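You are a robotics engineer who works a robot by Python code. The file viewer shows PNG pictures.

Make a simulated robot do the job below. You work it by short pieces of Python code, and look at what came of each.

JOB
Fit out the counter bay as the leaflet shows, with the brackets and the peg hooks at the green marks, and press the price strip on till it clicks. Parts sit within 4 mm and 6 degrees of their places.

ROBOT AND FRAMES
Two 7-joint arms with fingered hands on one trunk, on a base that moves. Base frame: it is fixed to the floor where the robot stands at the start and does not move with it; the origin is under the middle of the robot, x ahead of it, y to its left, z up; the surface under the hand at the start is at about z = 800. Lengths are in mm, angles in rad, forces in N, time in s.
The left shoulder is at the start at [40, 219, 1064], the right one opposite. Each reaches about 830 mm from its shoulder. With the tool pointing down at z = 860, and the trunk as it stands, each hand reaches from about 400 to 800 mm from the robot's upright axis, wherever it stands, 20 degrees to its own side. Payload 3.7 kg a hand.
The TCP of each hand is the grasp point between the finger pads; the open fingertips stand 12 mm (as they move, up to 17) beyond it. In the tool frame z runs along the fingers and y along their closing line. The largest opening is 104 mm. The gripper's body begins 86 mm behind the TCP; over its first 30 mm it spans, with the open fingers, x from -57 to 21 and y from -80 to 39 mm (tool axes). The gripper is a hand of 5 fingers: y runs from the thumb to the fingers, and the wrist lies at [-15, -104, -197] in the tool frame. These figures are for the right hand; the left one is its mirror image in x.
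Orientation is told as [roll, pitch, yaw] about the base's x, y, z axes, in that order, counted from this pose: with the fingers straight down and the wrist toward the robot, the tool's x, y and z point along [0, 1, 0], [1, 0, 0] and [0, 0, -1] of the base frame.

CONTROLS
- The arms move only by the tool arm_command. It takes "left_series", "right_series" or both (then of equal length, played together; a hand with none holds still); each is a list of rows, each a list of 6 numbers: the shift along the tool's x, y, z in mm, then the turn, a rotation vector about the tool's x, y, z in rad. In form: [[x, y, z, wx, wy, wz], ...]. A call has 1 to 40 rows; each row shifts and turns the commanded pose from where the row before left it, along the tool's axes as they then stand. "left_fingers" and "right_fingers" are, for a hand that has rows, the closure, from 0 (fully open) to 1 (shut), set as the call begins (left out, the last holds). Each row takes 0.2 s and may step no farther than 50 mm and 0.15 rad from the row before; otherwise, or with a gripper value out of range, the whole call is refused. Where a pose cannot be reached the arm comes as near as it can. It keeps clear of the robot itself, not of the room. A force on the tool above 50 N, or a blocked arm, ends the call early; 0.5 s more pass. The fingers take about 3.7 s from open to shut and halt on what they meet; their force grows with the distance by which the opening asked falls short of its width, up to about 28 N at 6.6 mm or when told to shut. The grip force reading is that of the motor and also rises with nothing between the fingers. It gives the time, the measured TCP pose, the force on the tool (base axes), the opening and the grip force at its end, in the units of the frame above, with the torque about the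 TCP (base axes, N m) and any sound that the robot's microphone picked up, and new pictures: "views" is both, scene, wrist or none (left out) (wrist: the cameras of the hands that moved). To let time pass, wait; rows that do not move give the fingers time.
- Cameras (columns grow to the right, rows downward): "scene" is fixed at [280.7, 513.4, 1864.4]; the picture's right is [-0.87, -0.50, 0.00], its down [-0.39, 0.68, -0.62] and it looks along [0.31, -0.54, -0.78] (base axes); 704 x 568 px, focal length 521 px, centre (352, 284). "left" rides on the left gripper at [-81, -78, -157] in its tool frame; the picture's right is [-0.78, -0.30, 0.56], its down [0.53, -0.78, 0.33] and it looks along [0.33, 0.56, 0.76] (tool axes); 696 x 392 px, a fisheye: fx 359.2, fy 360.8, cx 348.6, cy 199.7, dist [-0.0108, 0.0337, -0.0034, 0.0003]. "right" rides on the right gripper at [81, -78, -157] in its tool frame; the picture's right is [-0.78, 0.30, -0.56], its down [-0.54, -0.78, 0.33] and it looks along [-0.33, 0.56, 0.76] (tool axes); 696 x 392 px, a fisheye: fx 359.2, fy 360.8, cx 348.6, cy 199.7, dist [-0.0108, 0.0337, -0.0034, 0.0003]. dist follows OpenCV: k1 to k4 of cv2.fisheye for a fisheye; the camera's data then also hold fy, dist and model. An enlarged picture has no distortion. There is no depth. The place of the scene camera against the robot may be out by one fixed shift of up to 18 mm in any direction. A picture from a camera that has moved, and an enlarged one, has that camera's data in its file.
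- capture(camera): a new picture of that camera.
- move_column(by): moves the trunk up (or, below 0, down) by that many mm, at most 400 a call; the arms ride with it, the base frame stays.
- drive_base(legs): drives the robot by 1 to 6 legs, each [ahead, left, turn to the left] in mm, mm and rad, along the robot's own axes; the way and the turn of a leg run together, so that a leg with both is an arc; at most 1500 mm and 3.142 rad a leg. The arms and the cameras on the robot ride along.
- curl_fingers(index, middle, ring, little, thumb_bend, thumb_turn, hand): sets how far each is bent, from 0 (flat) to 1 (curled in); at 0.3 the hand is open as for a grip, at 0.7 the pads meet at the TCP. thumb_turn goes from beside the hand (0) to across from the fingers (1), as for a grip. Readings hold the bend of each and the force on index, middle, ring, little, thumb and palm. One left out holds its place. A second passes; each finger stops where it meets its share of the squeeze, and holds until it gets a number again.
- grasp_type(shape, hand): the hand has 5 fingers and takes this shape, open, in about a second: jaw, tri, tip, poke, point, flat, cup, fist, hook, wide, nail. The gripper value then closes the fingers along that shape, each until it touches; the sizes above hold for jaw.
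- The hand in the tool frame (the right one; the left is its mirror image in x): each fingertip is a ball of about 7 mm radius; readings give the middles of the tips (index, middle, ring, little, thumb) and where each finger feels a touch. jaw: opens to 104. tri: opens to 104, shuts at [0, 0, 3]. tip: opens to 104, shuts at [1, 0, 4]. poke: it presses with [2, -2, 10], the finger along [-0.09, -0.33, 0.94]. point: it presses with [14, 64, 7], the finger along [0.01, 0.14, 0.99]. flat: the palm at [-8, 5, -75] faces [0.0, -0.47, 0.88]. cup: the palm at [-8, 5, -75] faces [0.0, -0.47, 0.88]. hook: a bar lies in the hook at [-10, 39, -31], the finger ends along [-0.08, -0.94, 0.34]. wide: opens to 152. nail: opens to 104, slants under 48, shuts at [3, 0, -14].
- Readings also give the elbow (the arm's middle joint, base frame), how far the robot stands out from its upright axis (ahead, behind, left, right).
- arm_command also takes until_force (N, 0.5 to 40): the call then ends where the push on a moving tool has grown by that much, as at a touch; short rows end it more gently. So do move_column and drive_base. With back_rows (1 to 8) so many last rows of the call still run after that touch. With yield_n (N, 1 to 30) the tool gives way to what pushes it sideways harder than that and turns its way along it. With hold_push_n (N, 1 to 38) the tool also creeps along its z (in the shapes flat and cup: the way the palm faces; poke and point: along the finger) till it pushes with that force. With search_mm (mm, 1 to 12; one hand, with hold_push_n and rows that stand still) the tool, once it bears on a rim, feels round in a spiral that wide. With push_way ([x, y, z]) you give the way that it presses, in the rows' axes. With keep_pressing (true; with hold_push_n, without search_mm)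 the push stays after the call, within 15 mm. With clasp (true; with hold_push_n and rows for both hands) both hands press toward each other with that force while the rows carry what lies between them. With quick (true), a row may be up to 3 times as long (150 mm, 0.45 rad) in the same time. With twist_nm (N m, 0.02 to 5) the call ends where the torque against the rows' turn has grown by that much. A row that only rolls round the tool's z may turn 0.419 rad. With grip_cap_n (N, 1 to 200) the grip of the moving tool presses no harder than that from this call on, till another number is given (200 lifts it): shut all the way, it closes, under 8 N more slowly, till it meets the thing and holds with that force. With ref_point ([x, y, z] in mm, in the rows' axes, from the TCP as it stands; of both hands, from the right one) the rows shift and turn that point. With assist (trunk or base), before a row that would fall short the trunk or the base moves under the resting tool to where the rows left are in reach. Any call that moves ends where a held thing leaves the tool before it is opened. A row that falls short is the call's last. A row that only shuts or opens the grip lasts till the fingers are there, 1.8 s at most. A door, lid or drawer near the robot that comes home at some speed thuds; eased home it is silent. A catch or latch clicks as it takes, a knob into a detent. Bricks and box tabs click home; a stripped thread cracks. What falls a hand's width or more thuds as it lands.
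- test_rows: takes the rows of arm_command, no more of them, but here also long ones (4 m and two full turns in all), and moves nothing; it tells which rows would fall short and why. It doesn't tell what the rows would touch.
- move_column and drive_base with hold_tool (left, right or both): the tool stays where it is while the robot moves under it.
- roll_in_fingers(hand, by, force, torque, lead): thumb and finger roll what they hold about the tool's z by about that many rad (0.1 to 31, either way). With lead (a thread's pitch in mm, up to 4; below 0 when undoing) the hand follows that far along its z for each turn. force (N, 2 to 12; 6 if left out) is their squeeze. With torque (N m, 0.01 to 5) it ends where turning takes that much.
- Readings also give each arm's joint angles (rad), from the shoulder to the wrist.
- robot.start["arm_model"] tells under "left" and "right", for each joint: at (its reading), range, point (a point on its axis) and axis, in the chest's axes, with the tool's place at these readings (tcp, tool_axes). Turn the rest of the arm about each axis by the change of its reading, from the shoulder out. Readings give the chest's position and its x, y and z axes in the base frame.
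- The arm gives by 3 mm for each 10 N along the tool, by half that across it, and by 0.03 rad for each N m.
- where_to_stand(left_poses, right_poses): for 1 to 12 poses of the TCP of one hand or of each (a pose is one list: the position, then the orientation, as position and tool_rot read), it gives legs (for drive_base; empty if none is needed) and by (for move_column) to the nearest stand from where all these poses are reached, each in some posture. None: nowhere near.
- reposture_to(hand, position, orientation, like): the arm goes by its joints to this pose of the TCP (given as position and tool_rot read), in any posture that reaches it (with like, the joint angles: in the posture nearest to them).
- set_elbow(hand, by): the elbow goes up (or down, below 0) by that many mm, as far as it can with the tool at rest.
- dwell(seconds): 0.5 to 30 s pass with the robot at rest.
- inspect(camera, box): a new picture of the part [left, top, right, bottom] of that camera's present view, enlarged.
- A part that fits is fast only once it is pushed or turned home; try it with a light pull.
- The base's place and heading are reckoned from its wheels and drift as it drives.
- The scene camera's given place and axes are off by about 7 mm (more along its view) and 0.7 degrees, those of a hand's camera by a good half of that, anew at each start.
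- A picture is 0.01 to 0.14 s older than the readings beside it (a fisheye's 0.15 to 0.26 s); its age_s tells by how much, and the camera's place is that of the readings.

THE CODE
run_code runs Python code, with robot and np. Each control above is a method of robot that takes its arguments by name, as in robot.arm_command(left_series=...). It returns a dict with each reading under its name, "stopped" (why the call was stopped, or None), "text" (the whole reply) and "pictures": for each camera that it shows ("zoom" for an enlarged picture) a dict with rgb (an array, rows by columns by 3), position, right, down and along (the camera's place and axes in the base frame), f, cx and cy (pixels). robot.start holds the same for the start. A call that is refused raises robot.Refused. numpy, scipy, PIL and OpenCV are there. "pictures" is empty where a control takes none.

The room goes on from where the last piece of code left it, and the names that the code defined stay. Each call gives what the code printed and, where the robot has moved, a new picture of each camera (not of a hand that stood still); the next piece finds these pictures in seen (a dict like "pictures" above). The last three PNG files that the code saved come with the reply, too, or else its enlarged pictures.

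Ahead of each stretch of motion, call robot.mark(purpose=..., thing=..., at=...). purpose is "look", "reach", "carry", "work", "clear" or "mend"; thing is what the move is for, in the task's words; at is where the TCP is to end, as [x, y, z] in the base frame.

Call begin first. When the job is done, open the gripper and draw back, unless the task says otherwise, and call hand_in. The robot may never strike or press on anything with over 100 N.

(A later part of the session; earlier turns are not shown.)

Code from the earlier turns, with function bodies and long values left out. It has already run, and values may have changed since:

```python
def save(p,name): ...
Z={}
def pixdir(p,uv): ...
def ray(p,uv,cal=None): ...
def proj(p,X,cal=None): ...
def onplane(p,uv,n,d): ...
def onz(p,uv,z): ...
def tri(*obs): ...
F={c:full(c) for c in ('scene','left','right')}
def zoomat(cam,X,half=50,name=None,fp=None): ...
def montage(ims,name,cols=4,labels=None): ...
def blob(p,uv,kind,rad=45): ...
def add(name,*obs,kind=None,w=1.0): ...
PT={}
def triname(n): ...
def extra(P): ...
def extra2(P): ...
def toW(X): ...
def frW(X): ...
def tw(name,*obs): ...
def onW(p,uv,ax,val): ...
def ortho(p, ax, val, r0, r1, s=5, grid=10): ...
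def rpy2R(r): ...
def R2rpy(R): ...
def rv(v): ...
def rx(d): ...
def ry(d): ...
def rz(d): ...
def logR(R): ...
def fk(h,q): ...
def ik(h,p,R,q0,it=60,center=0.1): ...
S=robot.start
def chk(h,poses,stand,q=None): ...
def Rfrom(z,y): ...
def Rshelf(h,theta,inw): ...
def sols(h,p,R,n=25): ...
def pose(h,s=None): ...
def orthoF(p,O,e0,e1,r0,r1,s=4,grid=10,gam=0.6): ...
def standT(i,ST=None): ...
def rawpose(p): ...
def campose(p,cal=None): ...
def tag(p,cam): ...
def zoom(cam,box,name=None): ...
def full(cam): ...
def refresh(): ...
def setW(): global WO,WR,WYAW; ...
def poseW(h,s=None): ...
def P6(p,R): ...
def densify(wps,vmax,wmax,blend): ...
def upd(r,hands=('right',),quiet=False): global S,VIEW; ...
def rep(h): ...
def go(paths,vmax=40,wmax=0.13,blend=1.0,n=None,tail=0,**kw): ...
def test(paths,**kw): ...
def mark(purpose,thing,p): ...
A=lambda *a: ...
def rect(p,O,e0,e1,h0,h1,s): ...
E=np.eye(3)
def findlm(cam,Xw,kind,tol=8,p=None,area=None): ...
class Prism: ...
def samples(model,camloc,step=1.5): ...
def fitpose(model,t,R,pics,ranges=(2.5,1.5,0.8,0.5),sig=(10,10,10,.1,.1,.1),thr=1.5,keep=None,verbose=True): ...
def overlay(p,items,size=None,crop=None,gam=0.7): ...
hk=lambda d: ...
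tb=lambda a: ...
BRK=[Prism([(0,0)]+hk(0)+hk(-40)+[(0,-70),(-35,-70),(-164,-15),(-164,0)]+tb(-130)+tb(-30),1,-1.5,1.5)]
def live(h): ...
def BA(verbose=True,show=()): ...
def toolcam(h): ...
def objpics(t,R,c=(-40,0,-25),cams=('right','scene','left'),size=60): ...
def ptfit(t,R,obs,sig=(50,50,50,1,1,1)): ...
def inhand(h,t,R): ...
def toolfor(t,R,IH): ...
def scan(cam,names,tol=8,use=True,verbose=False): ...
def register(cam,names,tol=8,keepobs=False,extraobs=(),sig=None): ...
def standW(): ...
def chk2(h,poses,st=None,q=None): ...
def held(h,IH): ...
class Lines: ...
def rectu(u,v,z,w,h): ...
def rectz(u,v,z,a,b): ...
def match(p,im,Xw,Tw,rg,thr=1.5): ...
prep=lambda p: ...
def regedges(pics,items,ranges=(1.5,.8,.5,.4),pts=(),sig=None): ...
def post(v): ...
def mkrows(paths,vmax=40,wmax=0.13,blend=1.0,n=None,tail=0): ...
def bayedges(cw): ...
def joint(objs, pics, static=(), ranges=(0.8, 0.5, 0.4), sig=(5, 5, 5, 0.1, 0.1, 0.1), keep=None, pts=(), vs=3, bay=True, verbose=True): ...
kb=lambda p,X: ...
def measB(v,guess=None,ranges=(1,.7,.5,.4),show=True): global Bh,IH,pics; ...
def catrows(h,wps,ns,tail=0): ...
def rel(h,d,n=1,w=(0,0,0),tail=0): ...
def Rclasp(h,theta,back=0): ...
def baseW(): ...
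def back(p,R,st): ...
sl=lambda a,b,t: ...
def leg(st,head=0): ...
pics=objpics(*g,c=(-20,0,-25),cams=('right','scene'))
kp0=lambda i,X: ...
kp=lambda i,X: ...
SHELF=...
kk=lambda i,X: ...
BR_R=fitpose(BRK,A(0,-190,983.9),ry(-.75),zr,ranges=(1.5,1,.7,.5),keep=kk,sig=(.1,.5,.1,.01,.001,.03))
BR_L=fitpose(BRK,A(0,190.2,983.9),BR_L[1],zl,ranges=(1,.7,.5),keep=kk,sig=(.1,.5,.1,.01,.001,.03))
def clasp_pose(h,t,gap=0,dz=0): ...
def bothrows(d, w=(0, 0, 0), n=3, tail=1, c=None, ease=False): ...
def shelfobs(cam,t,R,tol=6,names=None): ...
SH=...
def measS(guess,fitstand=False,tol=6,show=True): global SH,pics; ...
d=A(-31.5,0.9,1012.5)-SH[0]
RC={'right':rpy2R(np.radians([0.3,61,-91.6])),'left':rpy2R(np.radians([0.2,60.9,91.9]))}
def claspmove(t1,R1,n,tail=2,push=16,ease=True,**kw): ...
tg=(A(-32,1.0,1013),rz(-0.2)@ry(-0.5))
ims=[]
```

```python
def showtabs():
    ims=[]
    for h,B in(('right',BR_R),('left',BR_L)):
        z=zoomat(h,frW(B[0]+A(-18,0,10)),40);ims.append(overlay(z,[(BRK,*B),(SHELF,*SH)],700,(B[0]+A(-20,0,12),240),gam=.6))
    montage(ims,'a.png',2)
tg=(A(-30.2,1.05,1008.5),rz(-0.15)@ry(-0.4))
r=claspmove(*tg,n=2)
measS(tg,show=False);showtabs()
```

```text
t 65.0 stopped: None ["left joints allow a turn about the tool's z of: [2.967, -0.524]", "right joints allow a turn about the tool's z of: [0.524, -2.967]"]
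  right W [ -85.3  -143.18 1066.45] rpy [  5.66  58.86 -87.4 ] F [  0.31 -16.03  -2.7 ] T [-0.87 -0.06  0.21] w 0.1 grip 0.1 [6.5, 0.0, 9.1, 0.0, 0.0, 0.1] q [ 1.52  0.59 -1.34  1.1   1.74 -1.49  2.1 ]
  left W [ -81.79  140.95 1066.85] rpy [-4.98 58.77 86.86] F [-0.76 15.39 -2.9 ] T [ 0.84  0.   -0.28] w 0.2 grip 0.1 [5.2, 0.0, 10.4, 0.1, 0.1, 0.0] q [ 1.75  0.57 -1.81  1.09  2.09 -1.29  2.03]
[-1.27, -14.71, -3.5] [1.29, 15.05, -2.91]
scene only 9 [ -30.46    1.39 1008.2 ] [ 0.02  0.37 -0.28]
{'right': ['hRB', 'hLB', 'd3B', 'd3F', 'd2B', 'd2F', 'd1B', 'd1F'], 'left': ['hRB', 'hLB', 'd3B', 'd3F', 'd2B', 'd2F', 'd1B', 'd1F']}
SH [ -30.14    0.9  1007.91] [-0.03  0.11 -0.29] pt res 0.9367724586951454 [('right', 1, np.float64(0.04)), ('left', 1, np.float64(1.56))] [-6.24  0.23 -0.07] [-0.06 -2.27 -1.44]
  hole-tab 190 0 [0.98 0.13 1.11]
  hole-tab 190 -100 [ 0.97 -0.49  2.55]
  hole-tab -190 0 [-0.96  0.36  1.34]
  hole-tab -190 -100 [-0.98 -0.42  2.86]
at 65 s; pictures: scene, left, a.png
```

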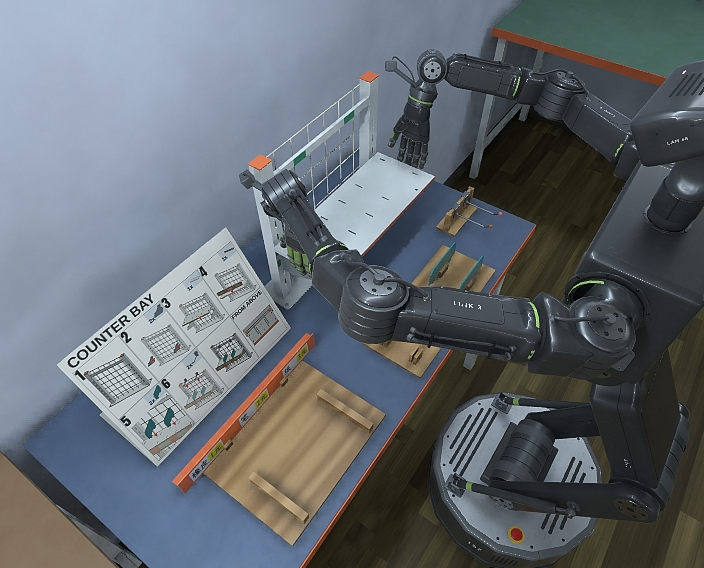

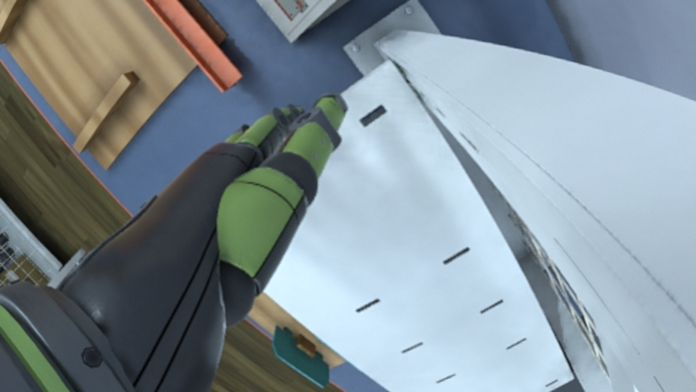

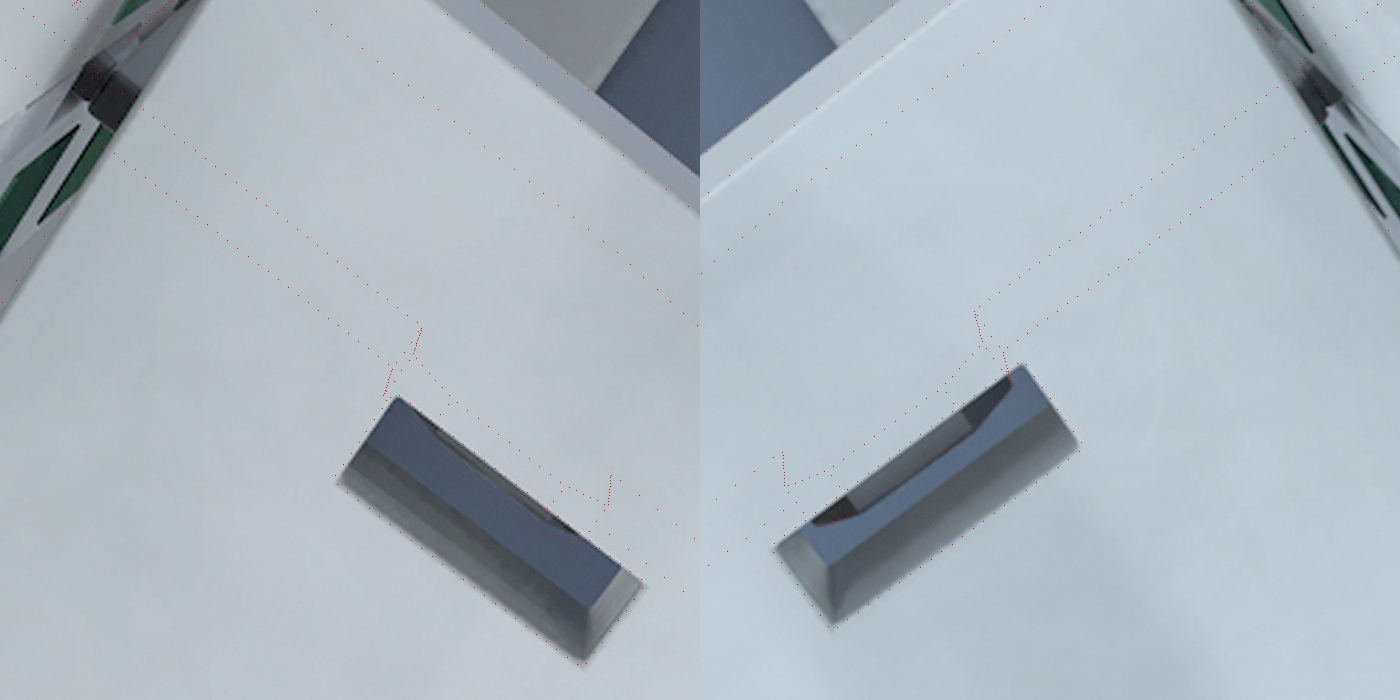

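```python
tg=(A(-30.2,0.7,1002.5),rz(-0.15)@ry(-0.5))
r=claspmove(*tg,n=3,ease=False)
measS(tg,show=False);showtabs()
```

```text
t 66.6 stopped: None ["left joints allow a turn about the tool's z of: [1.396, -0.524]", "right joints allow a turn about the tool's z of: [0.524, -2.967]"]
  right W [ -84.55 -145.14 1059.35] rpy [  7.32  58.74 -86.08] F [  0.42 -16.13  -2.7 ] T [-0.93 -0.    0.2 ] w 0.1 grip 0.0 [7.0, 0.0, 9.2, 0.0, 0.0, 0.0] q [ 1.5   0.6  -1.34  1.13  1.73 -1.46  2.1 ]
  left W [ -83.07  140.64 1059.65] rpy [-6.53 58.71 85.88] F [-0.24 17.55 -3.5 ] T [ 0.93 -0.08 -0.25] w 96.0 grip 0.1 [5.1, 0.1, 11.6, 0.1, 0.1, 0.0] q [ 1.74  0.59 -1.81  1.12  2.07 -1.26  2.04]
[-1.34, -16.77, -2.8] [1.23, 16.32, -2.95]
scene only 9 [ -30.63    0.59 1002.51] [ 0.1  -0.33  0.01]
{'right': ['hRB', 'hLB', 'd3B', 'd3F', 'd2B', 'd2F', 'd1B', 'd1F'], 'left': ['hRB', 'hLB', 'd3B', 'd3F', 'd2B', 'd2F', 'd1B', 'd1F']}
SH [ -30.12   -0.15 1001.6 ] [ 0.04 -0.22 -0.06] pt res 1.532260306670992 [] [-2.8   0.6   1.02] [-1.24 -0.18 -1.47]
  hole-tab 190 0 [ 0.3  -0.91 -4.98]
  hole-tab 190 -100 [ 0.29 -1.94 -4.12]
  hole-tab -190 0 [-0.1  -0.68 -5.2 ]
  hole-tab -190 -100 [-0.12 -1.87 -4.25]
at 67 s; pictures: scene, right, left, a.png
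```

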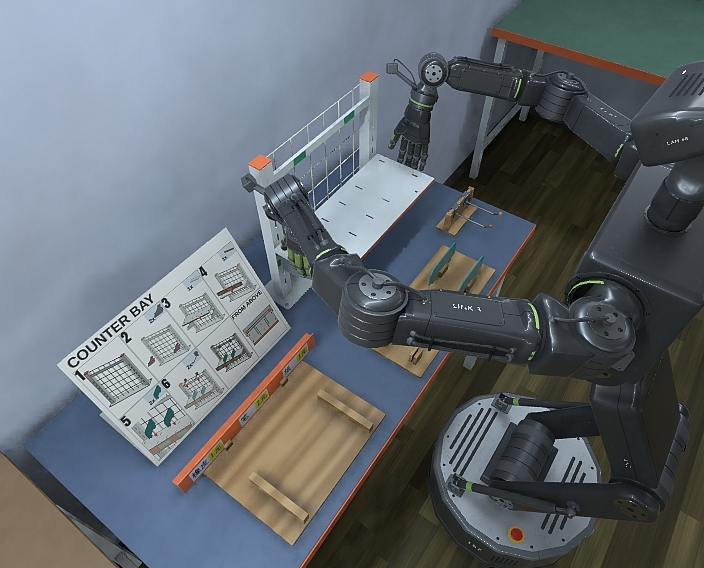

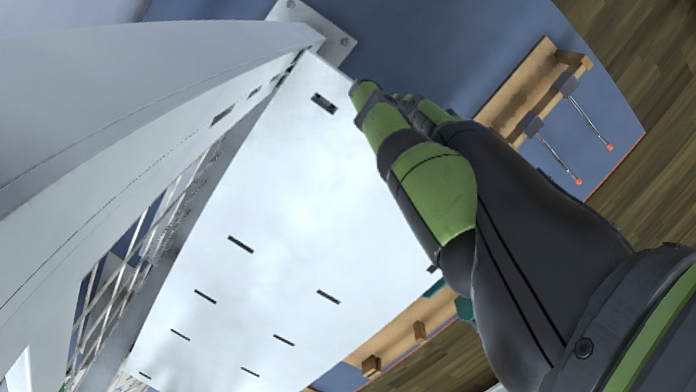

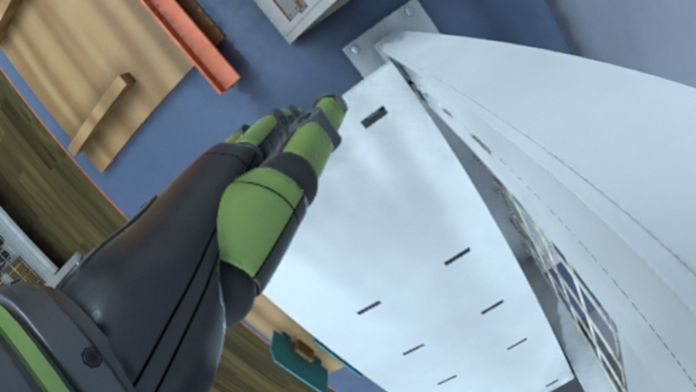

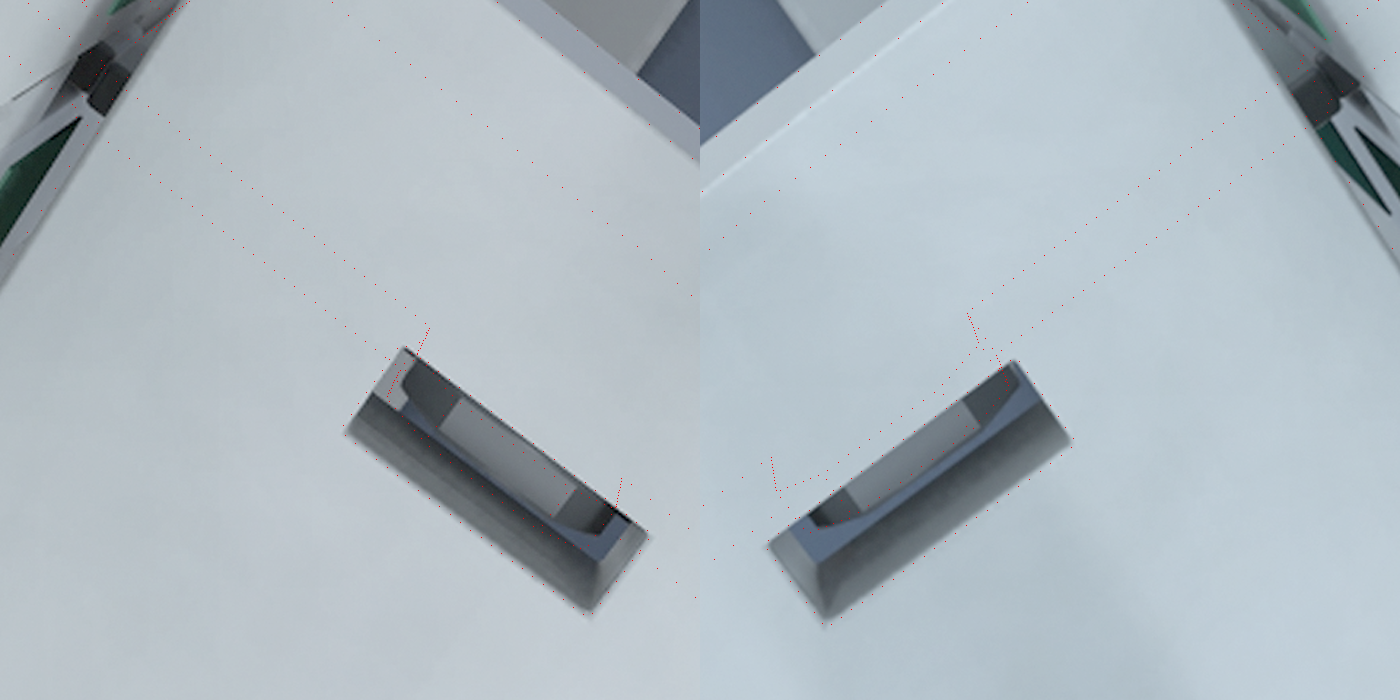

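```python
tg=(A(-30.2,0.4,994.6),rz(-0.08)@ry(-0.7))
r=claspmove(*tg,n=3,ease=False,push=13)
measS((A(-30.2,0.4,995.5),tg[1]),show=False);showtabs()
zoomat('scene',frW([-80,-150,1000]),47,'b.png')
```

```text
t 68.1 stopped: None ["left joints allow a turn about the tool's z of: [1.396, -0.698]", "right joints allow a turn about the tool's z of: [0.698, -2.967]"]
  right W [ -85.51 -145.72 1053.35] rpy [  7.6   58.69 -85.74] F [ -0.48 -13.9   -2.6 ] T [-0.78 -0.06  0.15] w 95.9 grip 0.1 [5.8, 0.0, 8.1, 0.1, 0.0, 0.0] q [ 1.49  0.61 -1.34  1.13  1.72 -1.45  2.1 ]
  left W [ -84.65  144.13 1053.54] rpy [-7.5  59.23 84.79] F [ 0.16 12.96 -2.2 ] T [ 0.85  0.02 -0.25] w 96.0 grip 0.0 [3.3, 0.0, 10.1, 0.1, 0.0, 0.1] q [ 1.73  0.6  -1.81  1.13  2.06 -1.24  2.03]
[-0.71, -13.97, -3.04] [1.2, 13.82, -1.72]
scene only 9 [-30.22   1.65 995.87] [-0.13 -0.64 -0.08]
{'right': ['hRB', 'hLB', 'pR', 'd3B', 'd3F', 'd2B', 'd2F', 'd1B', 'd1F'], 'left': ['hRB', 'hLB', 'd3B', 'd3F', 'd2B', 'd2F', 'd1B', 'd1F']}
SH [-29.87   1.14 995.33] [-0.17 -0.66 -0.12] pt res 1.129568356311438 [] [-2.2   0.66  0.64] [-1.28 -0.7  -1.33]
  hole-tab 190 0 [  0.85   0.34 -11.92]
  hole-tab 190 -100 [  0.85  -0.57 -11.83]
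  hole-tab -190 0 [  0.02   0.57 -10.79]
  hole-tab -190 -100 [  0.01  -0.51 -10.61]
at 68 s; pictures: scene, right, left, a.png, b.png
```

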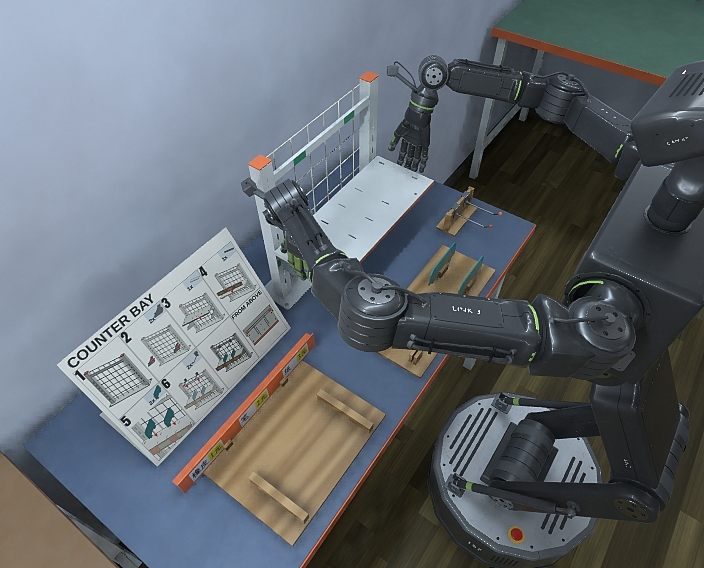

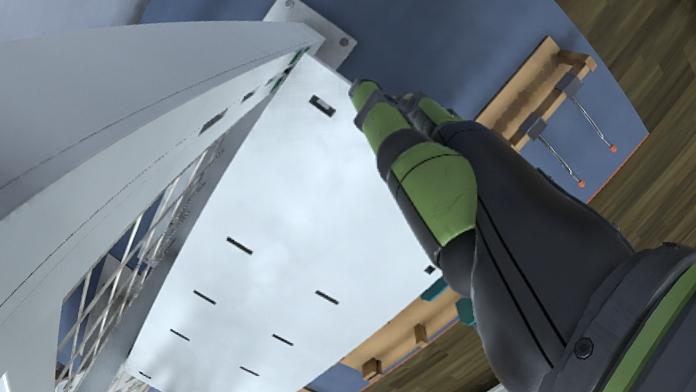

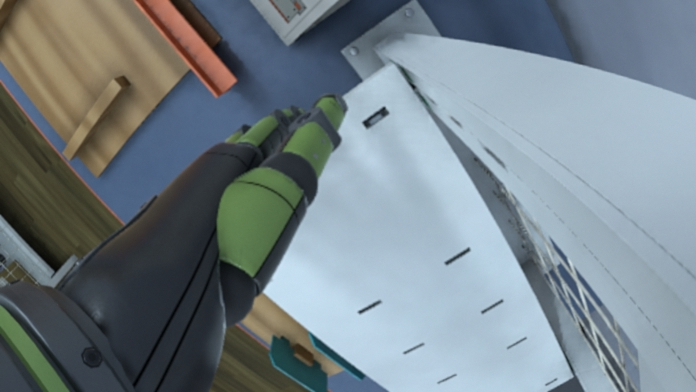

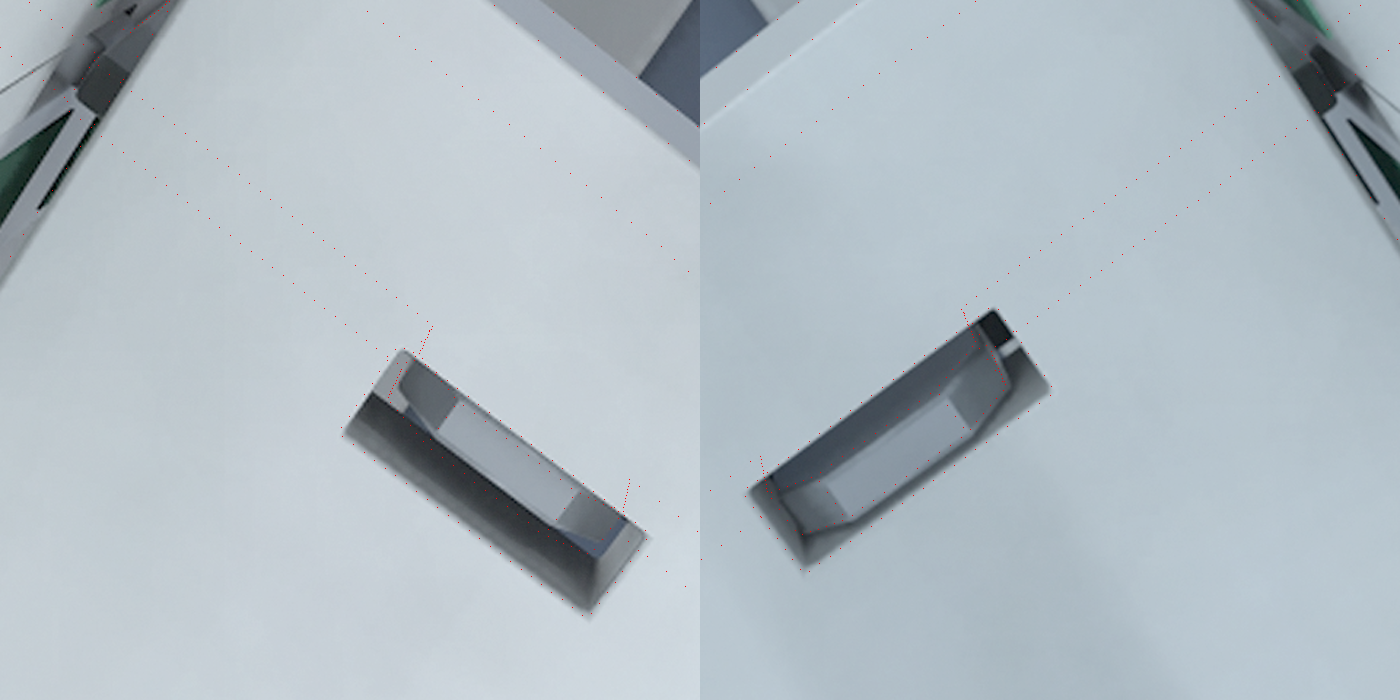

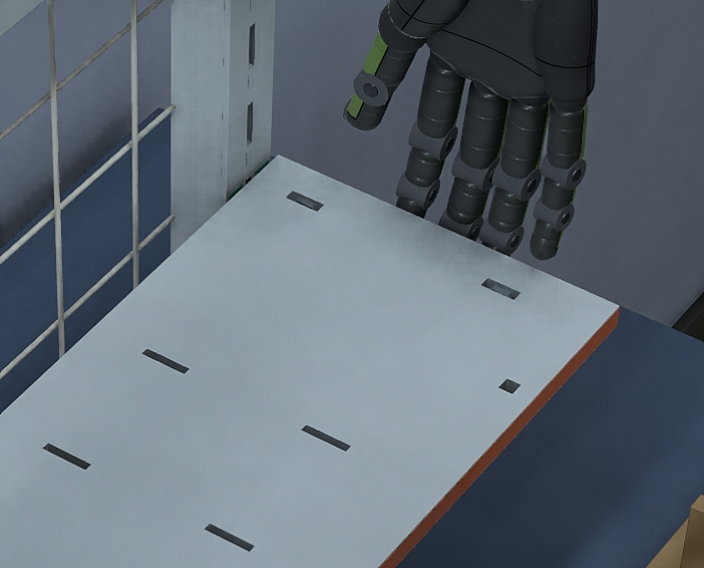

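```python
# strip frame: origin mid-length, at the plate's rear face and the flange's underside
STRIP=[Prism([(-3,-30),(0,-30),(0,0),(20.3,0),(20.3,3),(0,3),(0,19.3),(-3,19.3)],1,-210,210)]
zs=zoomat('left',frW([-140,300,840]),50)
sp=[Z['r2_st'],Z['st1'],Z['st2'],Z['rsh'],Z['lsh']]
ST0=fitpose(STRIP,A(-147.6,480.1,840.5),ry(1.8),sp,ranges=(1.5,1,.7,.5))
montage([overlay(p,[(STRIP,*ST0)]) for p in sp[:4]],'a.png',2)
nL=A(-0.15,-0.98,-0.13);nL/=np.linalg.norm(nL)
def graspR(n,tilt):
    # tool axes in a frame whose x is the plate normal toward the fingers and z is up
    ex=-n;dn=A(np.sin(np.radians(tilt)),0,np.cos(np.radians(tilt)));ez=-(dn-ex*(dn@ex));ez/=np.linalg.norm(ez);return np.array([ex,np.cross(ez,ex),ez])
Rg=graspR(nL,5);print(np.degrees(R2rpy(Rg)))
tipsL=np.array([[-6,5,4],[11,4,4],[27,2,0],[42,2,-12],[-1,-6,2]],float);print(tipsL@Rg.T)
pg=A(-0.8,0,11.7+3.8);IHS=(-pg@Rg,Rg.T)
GS=toolfor(*ST0,IHS);print(GS[0])
pl,Rl=poseW('left');pr,Rr=poseW('right')
pathL=[(pl+A(-2,35,0),RC['left']),(A(-185,300,1040),sl(Rl,GS[1],.45)),(GS[0]+A(-25,-10,95),GS[1])]
pathR=[(pr+A(0,-55,0),RC['right'])]
q=chk2('left',pathL+[GS,toolfor([-215,400,980],E,IHS),toolfor([-200,0,1010],E,IHS),toolfor([-176,0,994],E,IHS)])
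test({'left':pathL+[GS,toolfor([-215,400,980],E,IHS),toolfor([-200,0,1010],E,IHS)],'right':pathR},vmax=60,wmax=.2)
```

```text
fit t [-147.43  480.4   840.18] rpy [-0.01  1.73 -0.01] moved [ 0.17  0.3  -0.32] [-0.01 -0.07 -0.01] [('right', 230, 0.25), ('scene', 249, 0.49), ('scene', 285, 0.26), ('right', 545, 0.0), ('left', 591, 0.25)]
[-3.85 -8.12 -8.1 ]
[[ 4.52 -6.96 -2.85]
 [ 6.09  9.95 -4.12]
 [ 6.01 26.36 -1.51]
 [ 6.7  42.19  9.34]
 [-5.77 -0.32 -2.76]]
[-147.76  480.41  855.7 ]
[ -87.  179. 1054.] [ 1.55  0.68 -1.47  1.13  1.86 -1.39  2.01] err 0.0 0.000 margin 0.62 elbow [-390.  409. 1220.] wrist [-118.  301. 1239.]
[-185.  300. 1040.] [ 1.51  1.15 -1.42  1.71  1.5  -1.32  1.41] err 0.0 0.000 margin 0.69 elbow [-499.  506. 1218.] wrist [-242.  367. 1246.]
[-173.  470.  951.] [ 1.13  1.4  -1.34  1.53  1.61 -0.6  -0.05] err 0.0 0.000 margin 0.99 elbow [-579.  535. 1197.] wrist [-293.  517. 1134.]
[-148.  480.  856.] [ 0.85  1.2  -1.18  1.24  1.72 -0.49 -0.31] err 0.0 0.000 margin 1.14 elbow [-542.  514. 1142.] wrist [-268.  527. 1039.]
[-216.  400.  996.] [ 0.98  1.53 -1.13  1.93  1.28 -0.67  0.39] err 0.0 0.000 margin 0.59 elbow [-616.  542. 1214.] wrist [-342.  446. 1175.]
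[-201.   -0. 1026.] [ 1.34  0.42 -1.38  1.97  0.65 -1.51  1.36] err 0.0 0.000 margin 0.50 elbow [-358.  335. 1159.] wrist [-327.   46. 1205.]
[-177.   -0. 1010.] [ 1.36  0.42 -1.45  1.88  0.65 -1.4   1.36] err 0.0 0.000 margin 0.60 elbow [-357.  334. 1164.] wrist [-303.   46. 1189.]
every row is in reach
left fingertips at the last pose, as now bent (base frame): [[713.0, -298.0, 1071.0], [729.0, -278.0, 1066.0], [724.0, -255.0, 1066.0], [706.0, -228.0, 1071.0], [666.0, -314.0, 1092.0]]
right fingertips at the last pose, as now bent (base frame): [[735.0, -523.0, 980.0], [713.0, -523.0, 967.0], [692.0, -518.0, 975.0], [667.0, -518.0, 998.0], [759.0, -530.0, 1027.0]]
at 68 s; pictures: scene, a.png
```

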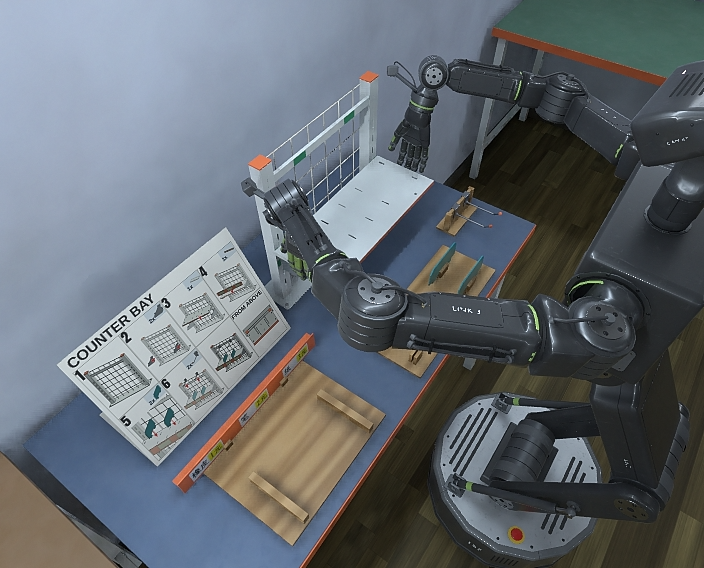

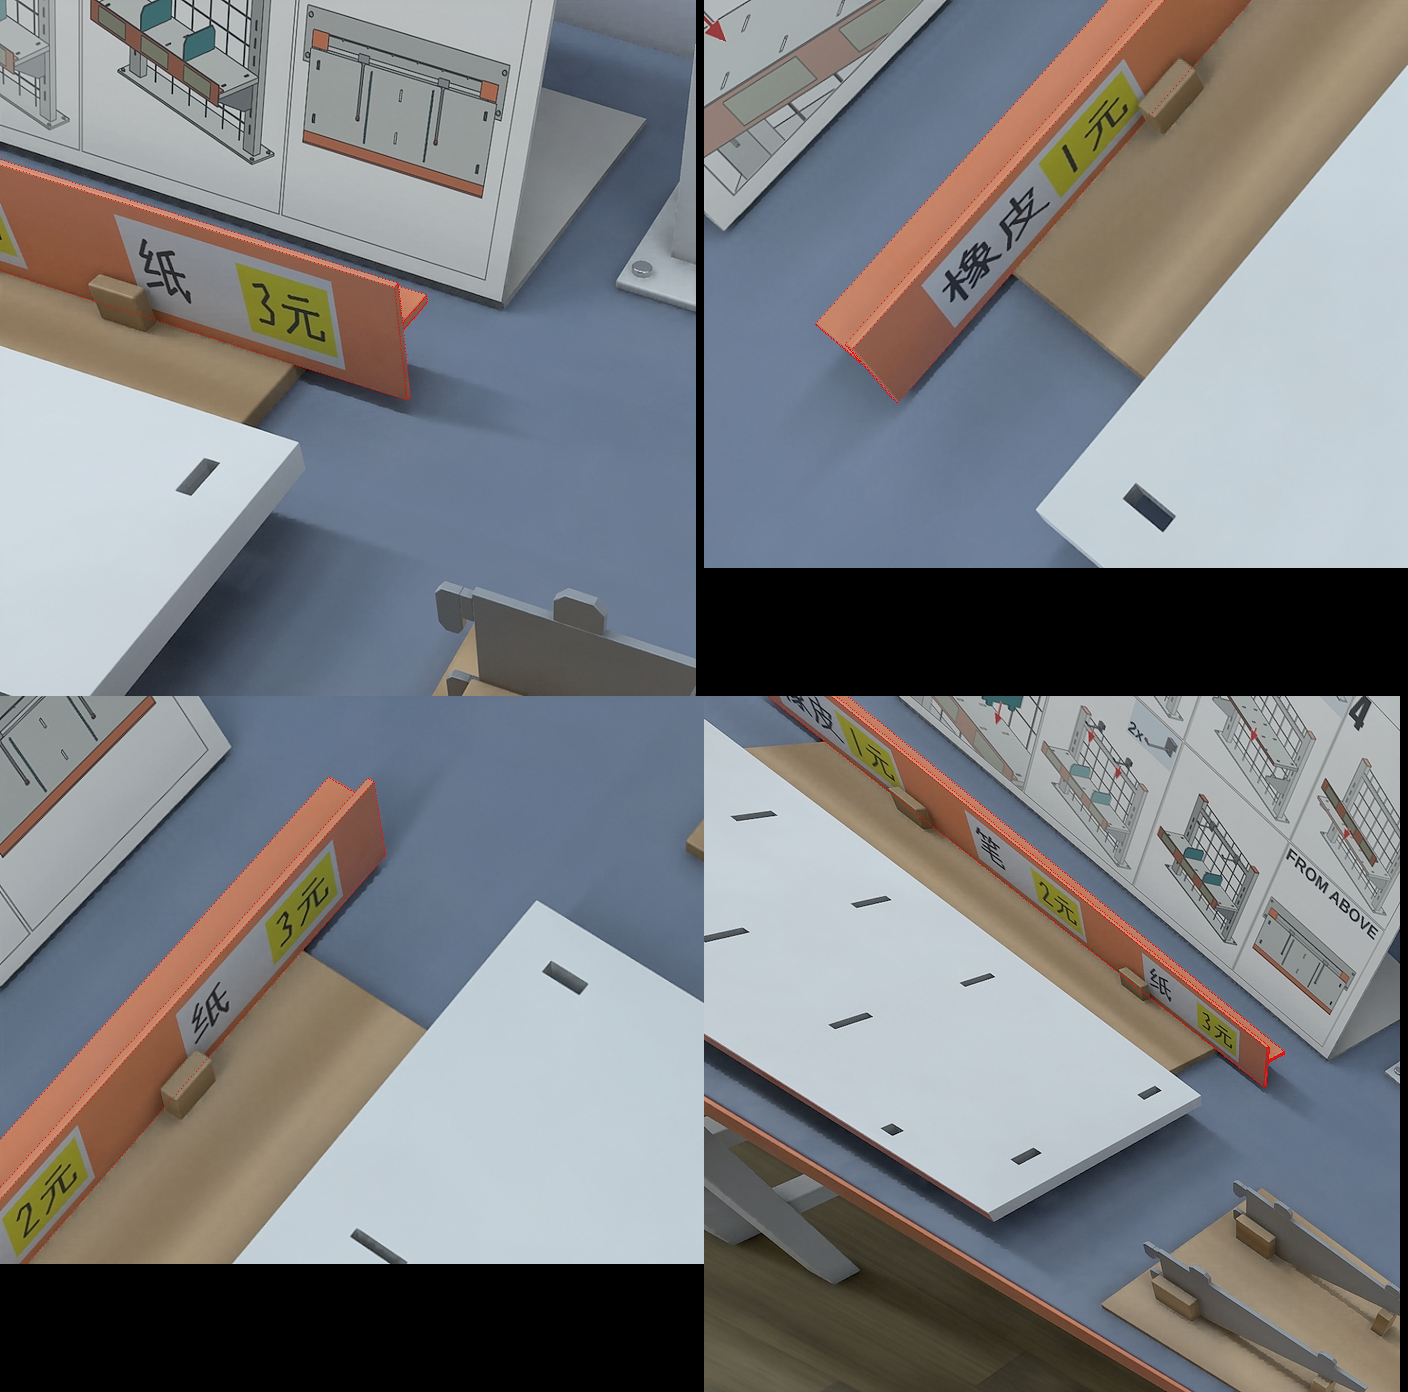

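```python
mark('clear','shelf',poseW('right')[0]+A(0,-50,0))
def outrows(h,steps):
    s=1 if h=='left' else -1;return [[float(x) for x in np.r_[A(0,s*d,dz)@RC[h],0,0,0]] for d,dz in steps]
r=upd(robot.arm_command(right_series=outrows('right',[(3,-.7),(4,-.3),(8,0),(22,0),(20,0)]),left_series=outrows('left',[(3,-.7),(4,-.3),(8,0),(12,0),(10,0)])),('right','left'))
refresh();measS(SH,show=False)
zoomat('scene',frW([-80,0,1000]),110,'b.png')
```

```text
t 70.0 stopped: None ["left joints allow a turn about the tool's z of: [2.967, -0.524]", "right joints allow a turn about the tool's z of: [0.524, -2.793]"]
  right W [ -87.27 -195.1  1055.49] rpy [  8.69  60.86 -84.77] F [-0.42  0.16  0.6 ] T [-0.01 -0.02  0.01] w 0.2 grip 0.0 [0.0, 0.1, 0.0, 0.0, 0.1, 0.0] q [ 1.46  0.69 -1.29  1.09  1.75 -1.48  1.98]
  left W [ -84.64  169.81 1055.03] rpy [-8.19 61.06 84.62] F [ 0.56 -0.65 -0.7 ] T [-0.02 -0.   -0.01] w 0.1 grip 0.0 [0.0, 0.0, 0.0, 0.1, 0.1, 0.1] q [ 1.71  0.66 -1.78  1.11  2.08 -1.26  1.96]
scene only 10 [-30.93  -1.02 995.68] [ 0.   -0.64  0.06]
{'right': ['hRB', 'hRF', 'hLB', 'pR', 'd3B', 'd3F', 'd2B', 'd2F', 'd1B', 'd1F'], 'left': ['hRB', 'hLB', 'pL', 'd3B', 'd3F', 'd2B', 'd2F', 'd1B', 'd1F']}
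SH [-31.25  -0.53 996.24] [ 0.04 -0.63  0.06] pt res 1.256914472308836 [('right', 2, np.float64(0.87)), ('right', 18, np.float64(1.0)), ('left', 17, np.float64(1.32)), ('left', 2, np.float64(1.03))] [-3.42  1.54  0.26] [-1.74  0.31 -3.65]
  hole-tab 190 0 [ -1.13  -1.29 -10.34]
  hole-tab 190 -100 [ -1.13  -2.51 -10.19]
  hole-tab -190 0 [ -0.76  -1.06 -10.56]
  hole-tab -190 -100 [ -0.78  -2.44 -10.33]
at 70 s; pictures: scene, right, left, b.png
```

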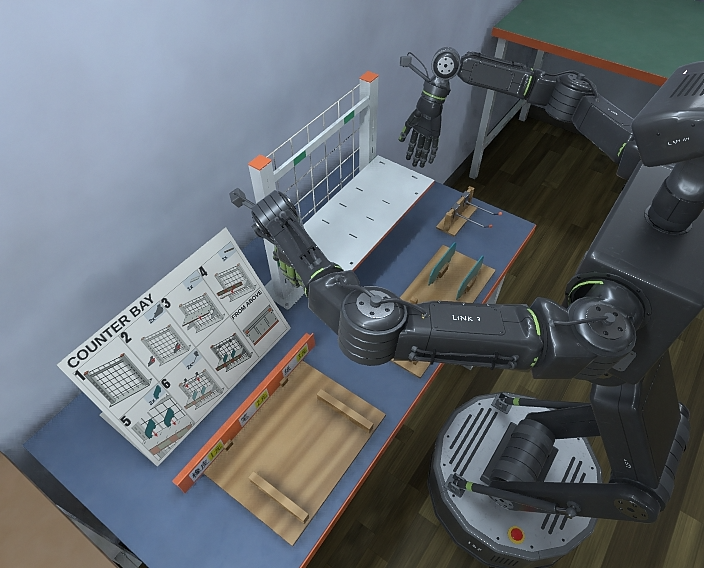

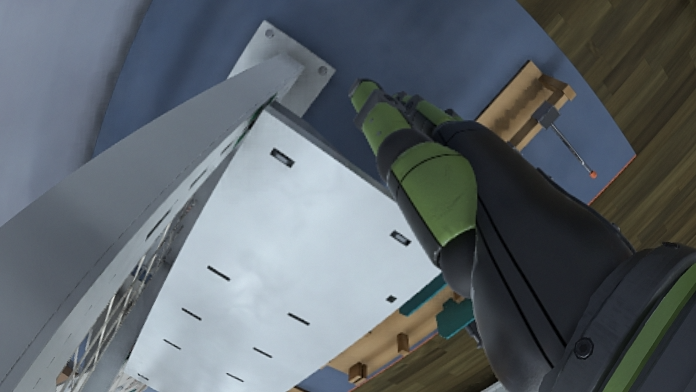

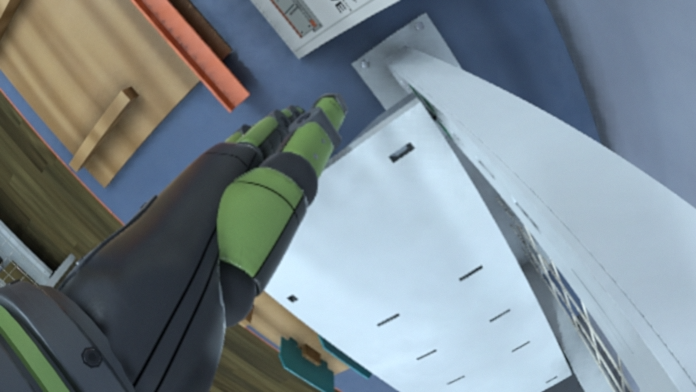

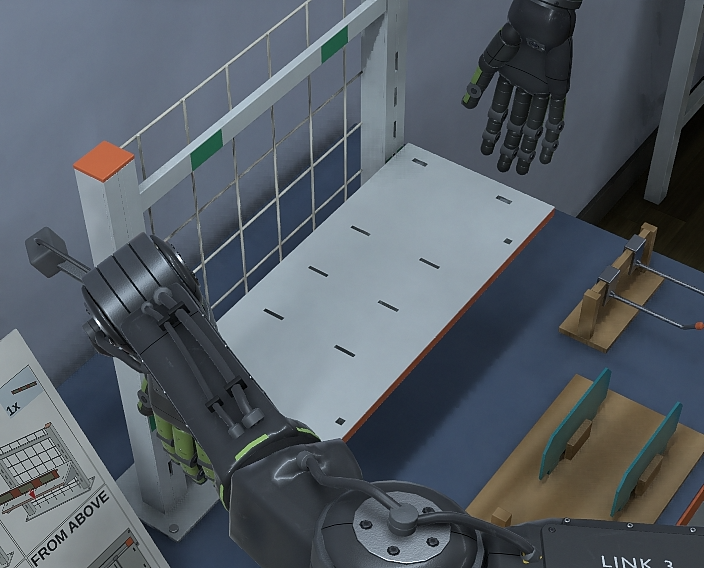

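```python
Rg=graspR(nL,6);IHS=(-pg@Rg,Rg.T);GS=toolfor(*ST0,IHS)
pl,Rl=toolcam('left')
mark('reach','price strip',GS[0])
r=go({'left':[(A(-170,300,1040),sl(Rl,GS[1],.42)),(GS[0]+A(-25,-10,90),GS[1])]},vmax=38,wmax=0.14)
r=upd(robot.grasp_type(shape='jaw',hand='left'),('left',))
refresh()
def stripics(h,t,R,vs=(-190,-60,60,190),size=60):
    out=[]
    for v in vs: out+=objpics(t,R,c=(0,v,0),cams=(h,),size=size)
    return out
sp=stripics('left',*ST0)
montage([overlay(p,[(STRIP,*ST0)]) for p in sp],'a.png',2)
ob=shelfobs('scene',*SH);print([o[0] for o in ob]);s_=ptfit(*SH,[(p,X,uv) for n,X,p,uv in ob if n[0]!='h'],sig=(1,1,.2,.002,.004,.01));print(s_[0],np.degrees(logR(s_[1])))
zoomat('scene',frW([-90,150,1000]),47,'b.png')
```

```text
t 74.4 stopped: None ["left joints allow a turn about the tool's z of: [0.0, 0.0]"]
  left W [-171.02  469.42  943.42] rpy [-5.08 -6.36 -8.03] F [-0.71 -1.07  0.1 ] T [0.02 0.02 0.02] w 0.1 grip 0.0 [0.1, 0.0, 0.0, 0.0, 0.0, 0.0] q [ 1.53  1.38 -1.84  1.49  1.76 -0.5  -0.12]
   err [ 1.73 -0.99 -2.28] [ 0.04  0.18 -0.09]
t 75.3 stopped: None []
  left W [-171.24  469.6   943.52] rpy [-5.14 -6.36 -8.03] F [ 0.41 -0.06 -0.6 ] T [ 0.03 -0.01 -0.01] w 98.0 grip 0.1 [0.0, 0.1, 0.1, 0.1, 0.0, 0.0] q [ 1.53  1.38 -1.84  1.49  1.76 -0.5  -0.12]
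['hRB', 'hRF', 'hLB', 'hLF', 'pR', 'pL', 'd3B', 'd3F', 'd2B', 'd2F', 'd1B', 'd1F']
pt res [-0.  -0.  -0.1  0.  -0.1  0.   0.1 -0.1  0.2  0.   0.2  0.  -0.3 -0.   0.1 -0. ]
[-31.23  -0.52 996.24] [ 0.04 -0.64  0.09]
at 75 s; pictures: scene, left, a.png, b.png
```

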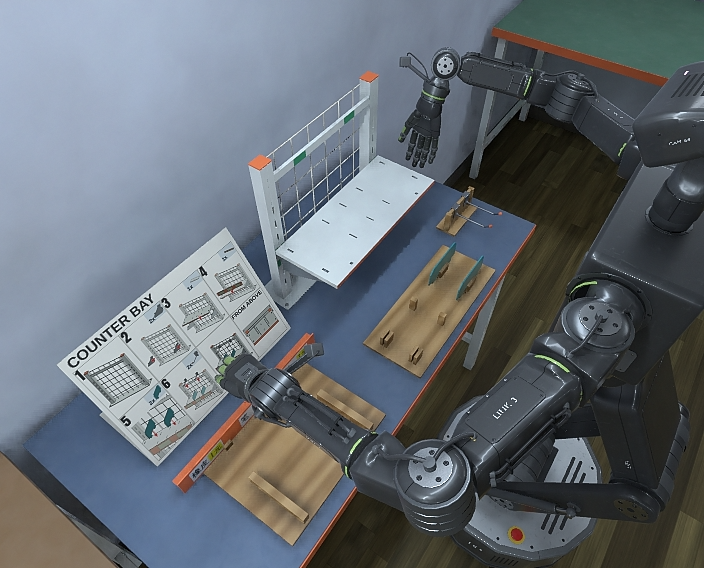

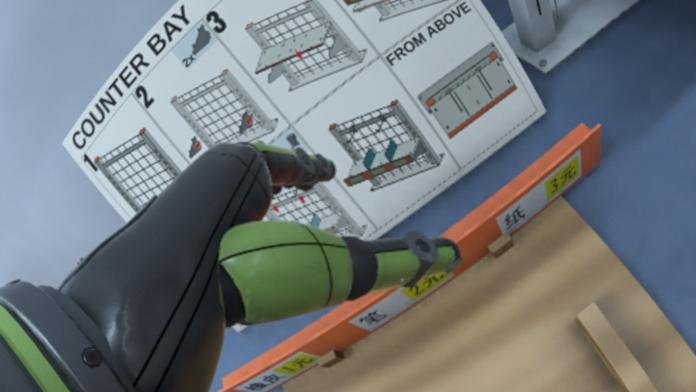

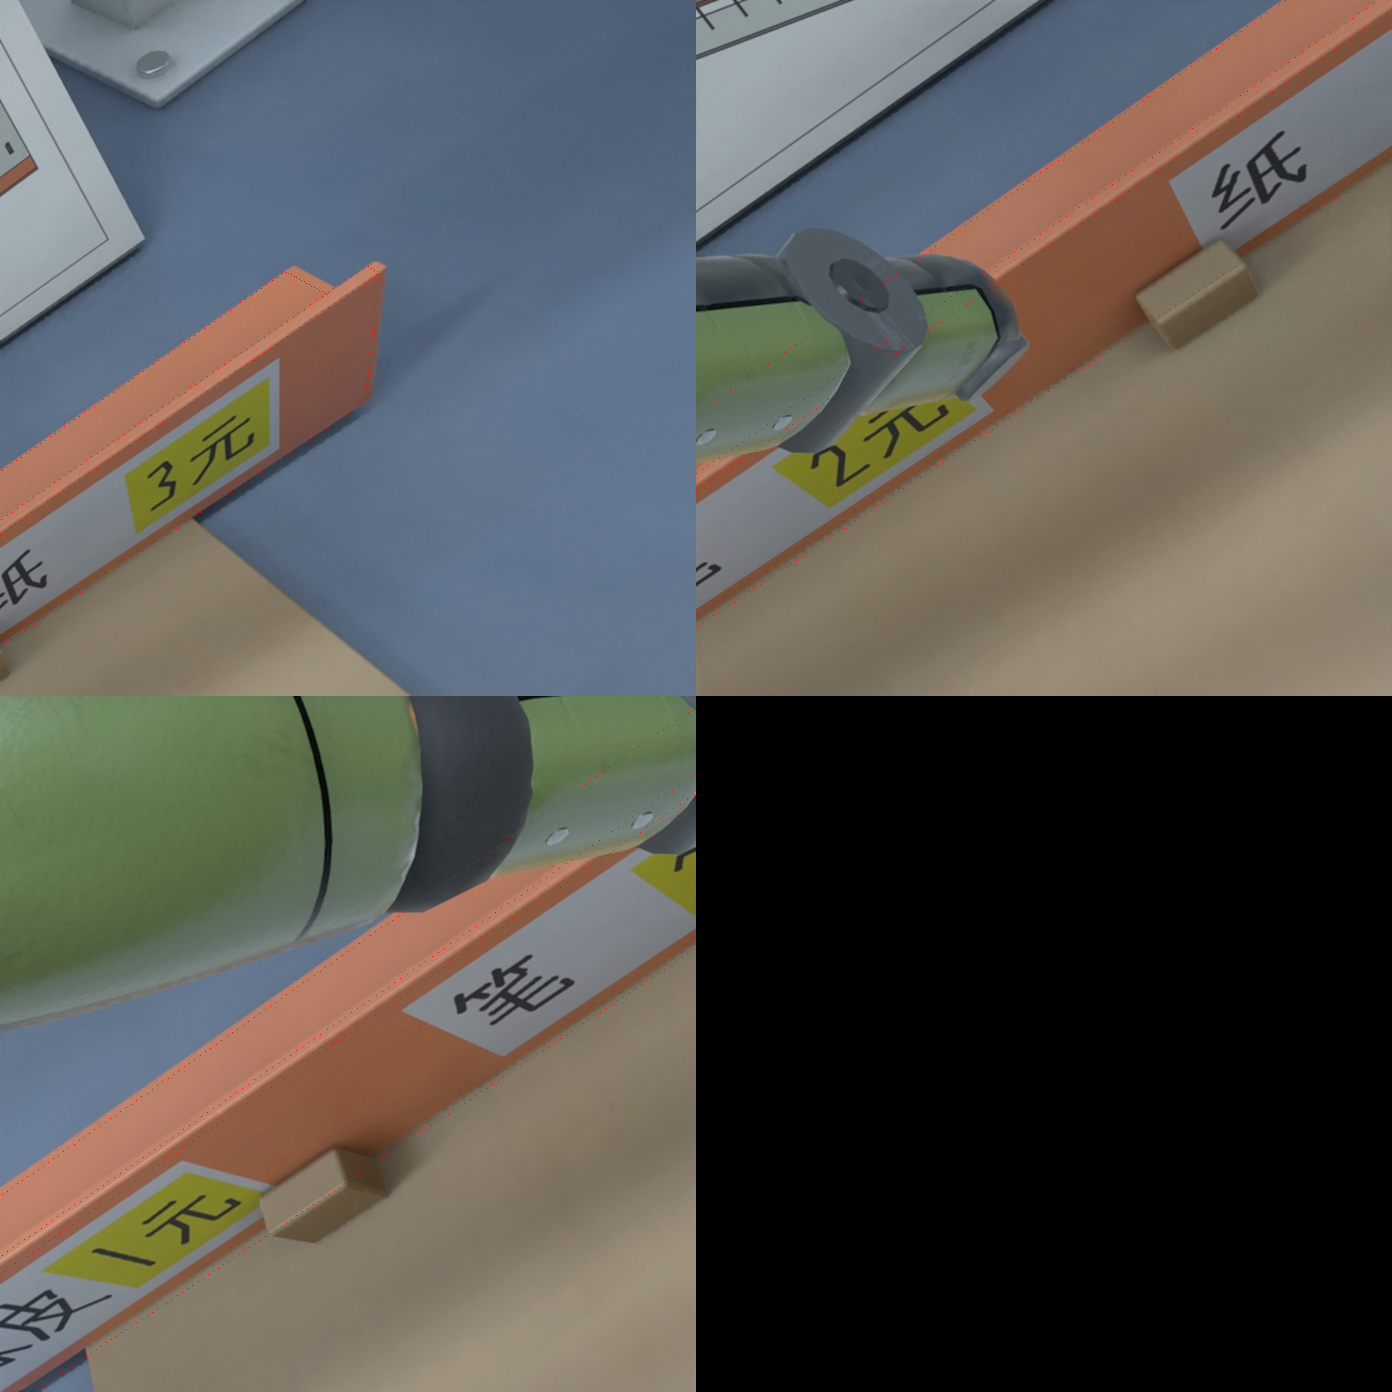

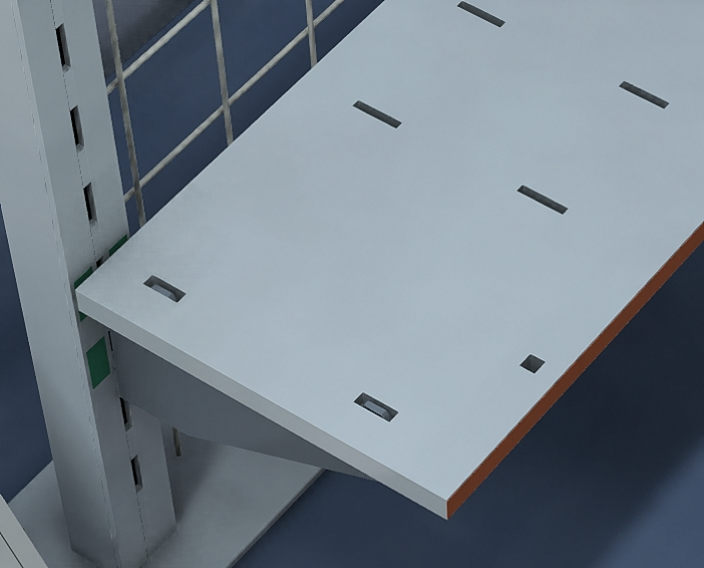

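```python
SH=s_
joint([],sp,static=[(STRIP,*ST0)],ranges=(2,1.5,1,.6),bay=False,pts=[(PT['boltL'],sp[0],A(154,62)),(frW(ST0[0]+ST0[1]@[20.3,-210,3]),sp[0],A(293,265)),(frW(ST0[0]+ST0[1]@[-3,-210,19.3]),sp[0],A(387,265))])
print(toolcam('left')[0])
def orthoS(p,t,R,v0,v1): return orthoF(p,frW(t+R@[-3,0,0]),WR@R[:,1],WR@R[:,2],(v0,v1),(-35,25),s=6)
montage([orthoS(sp[0],*ST0,-40,-215),orthoS(Z['r2_st'],*ST0,-40,-215),orthoS(Z['rsh'],*ST0,110,-65),orthoS(Z['st1'],*ST0,215,40)],'b.png',1)
r=go({'left':[(GS[0]+A(-3,0,45),GS[1]),(GS[0]+A(0,0,10),GS[1])]},n=11,left_fingers=0.72,tail=1)
refresh();print(S['left_fingertips'],S['left_bend'])
sp=stripics('left',*ST0,vs=(-180,-110,-50),size=50)
montage([overlay(p,[(STRIP,*ST0)]) for p in sp],'a.png',2)
```

```text
[(('left', 38), array([-1.29,  1.62, -0.33]), array([-0.1 , -0.08, -0.21]))]
   [('l', -1, 151, 0.27), ('l', -1, 162, 0.49), ('l', -1, 197, 0.44)]
[-172.8   470.98  942.07]
t 77.9 stopped: None ["left joints allow a turn about the tool's z of: [0.873, 0.0]"]
  left W [-145.19  477.5   866.91] rpy [-4.91 -6.65 -8.6 ] F [-1.   -0.09 -0.5 ] T [-0.01  0.02 -0.02] w 29.0 grip 0.0 [0.1, 0.1, 0.0, 0.1, 0.0, 0.0] q [ 1.32  1.21 -1.82  1.24  2.1  -0.36 -0.46]
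   err [ 2.57 -2.91  1.21] [ 0.17 -0.13 -0.64]
[[-5.7, 20.7, 4.0], [10.8, 22.3, 3.5], [27.4, 22.6, 0.3], [43.5, 23.9, -11.5], [0.7, -22.3, 3.1]] [0.59, 0.59, 0.58, 0.59, 0.58, 1.0]
at 78 s; pictures: scene, left, b.png, a.png
```

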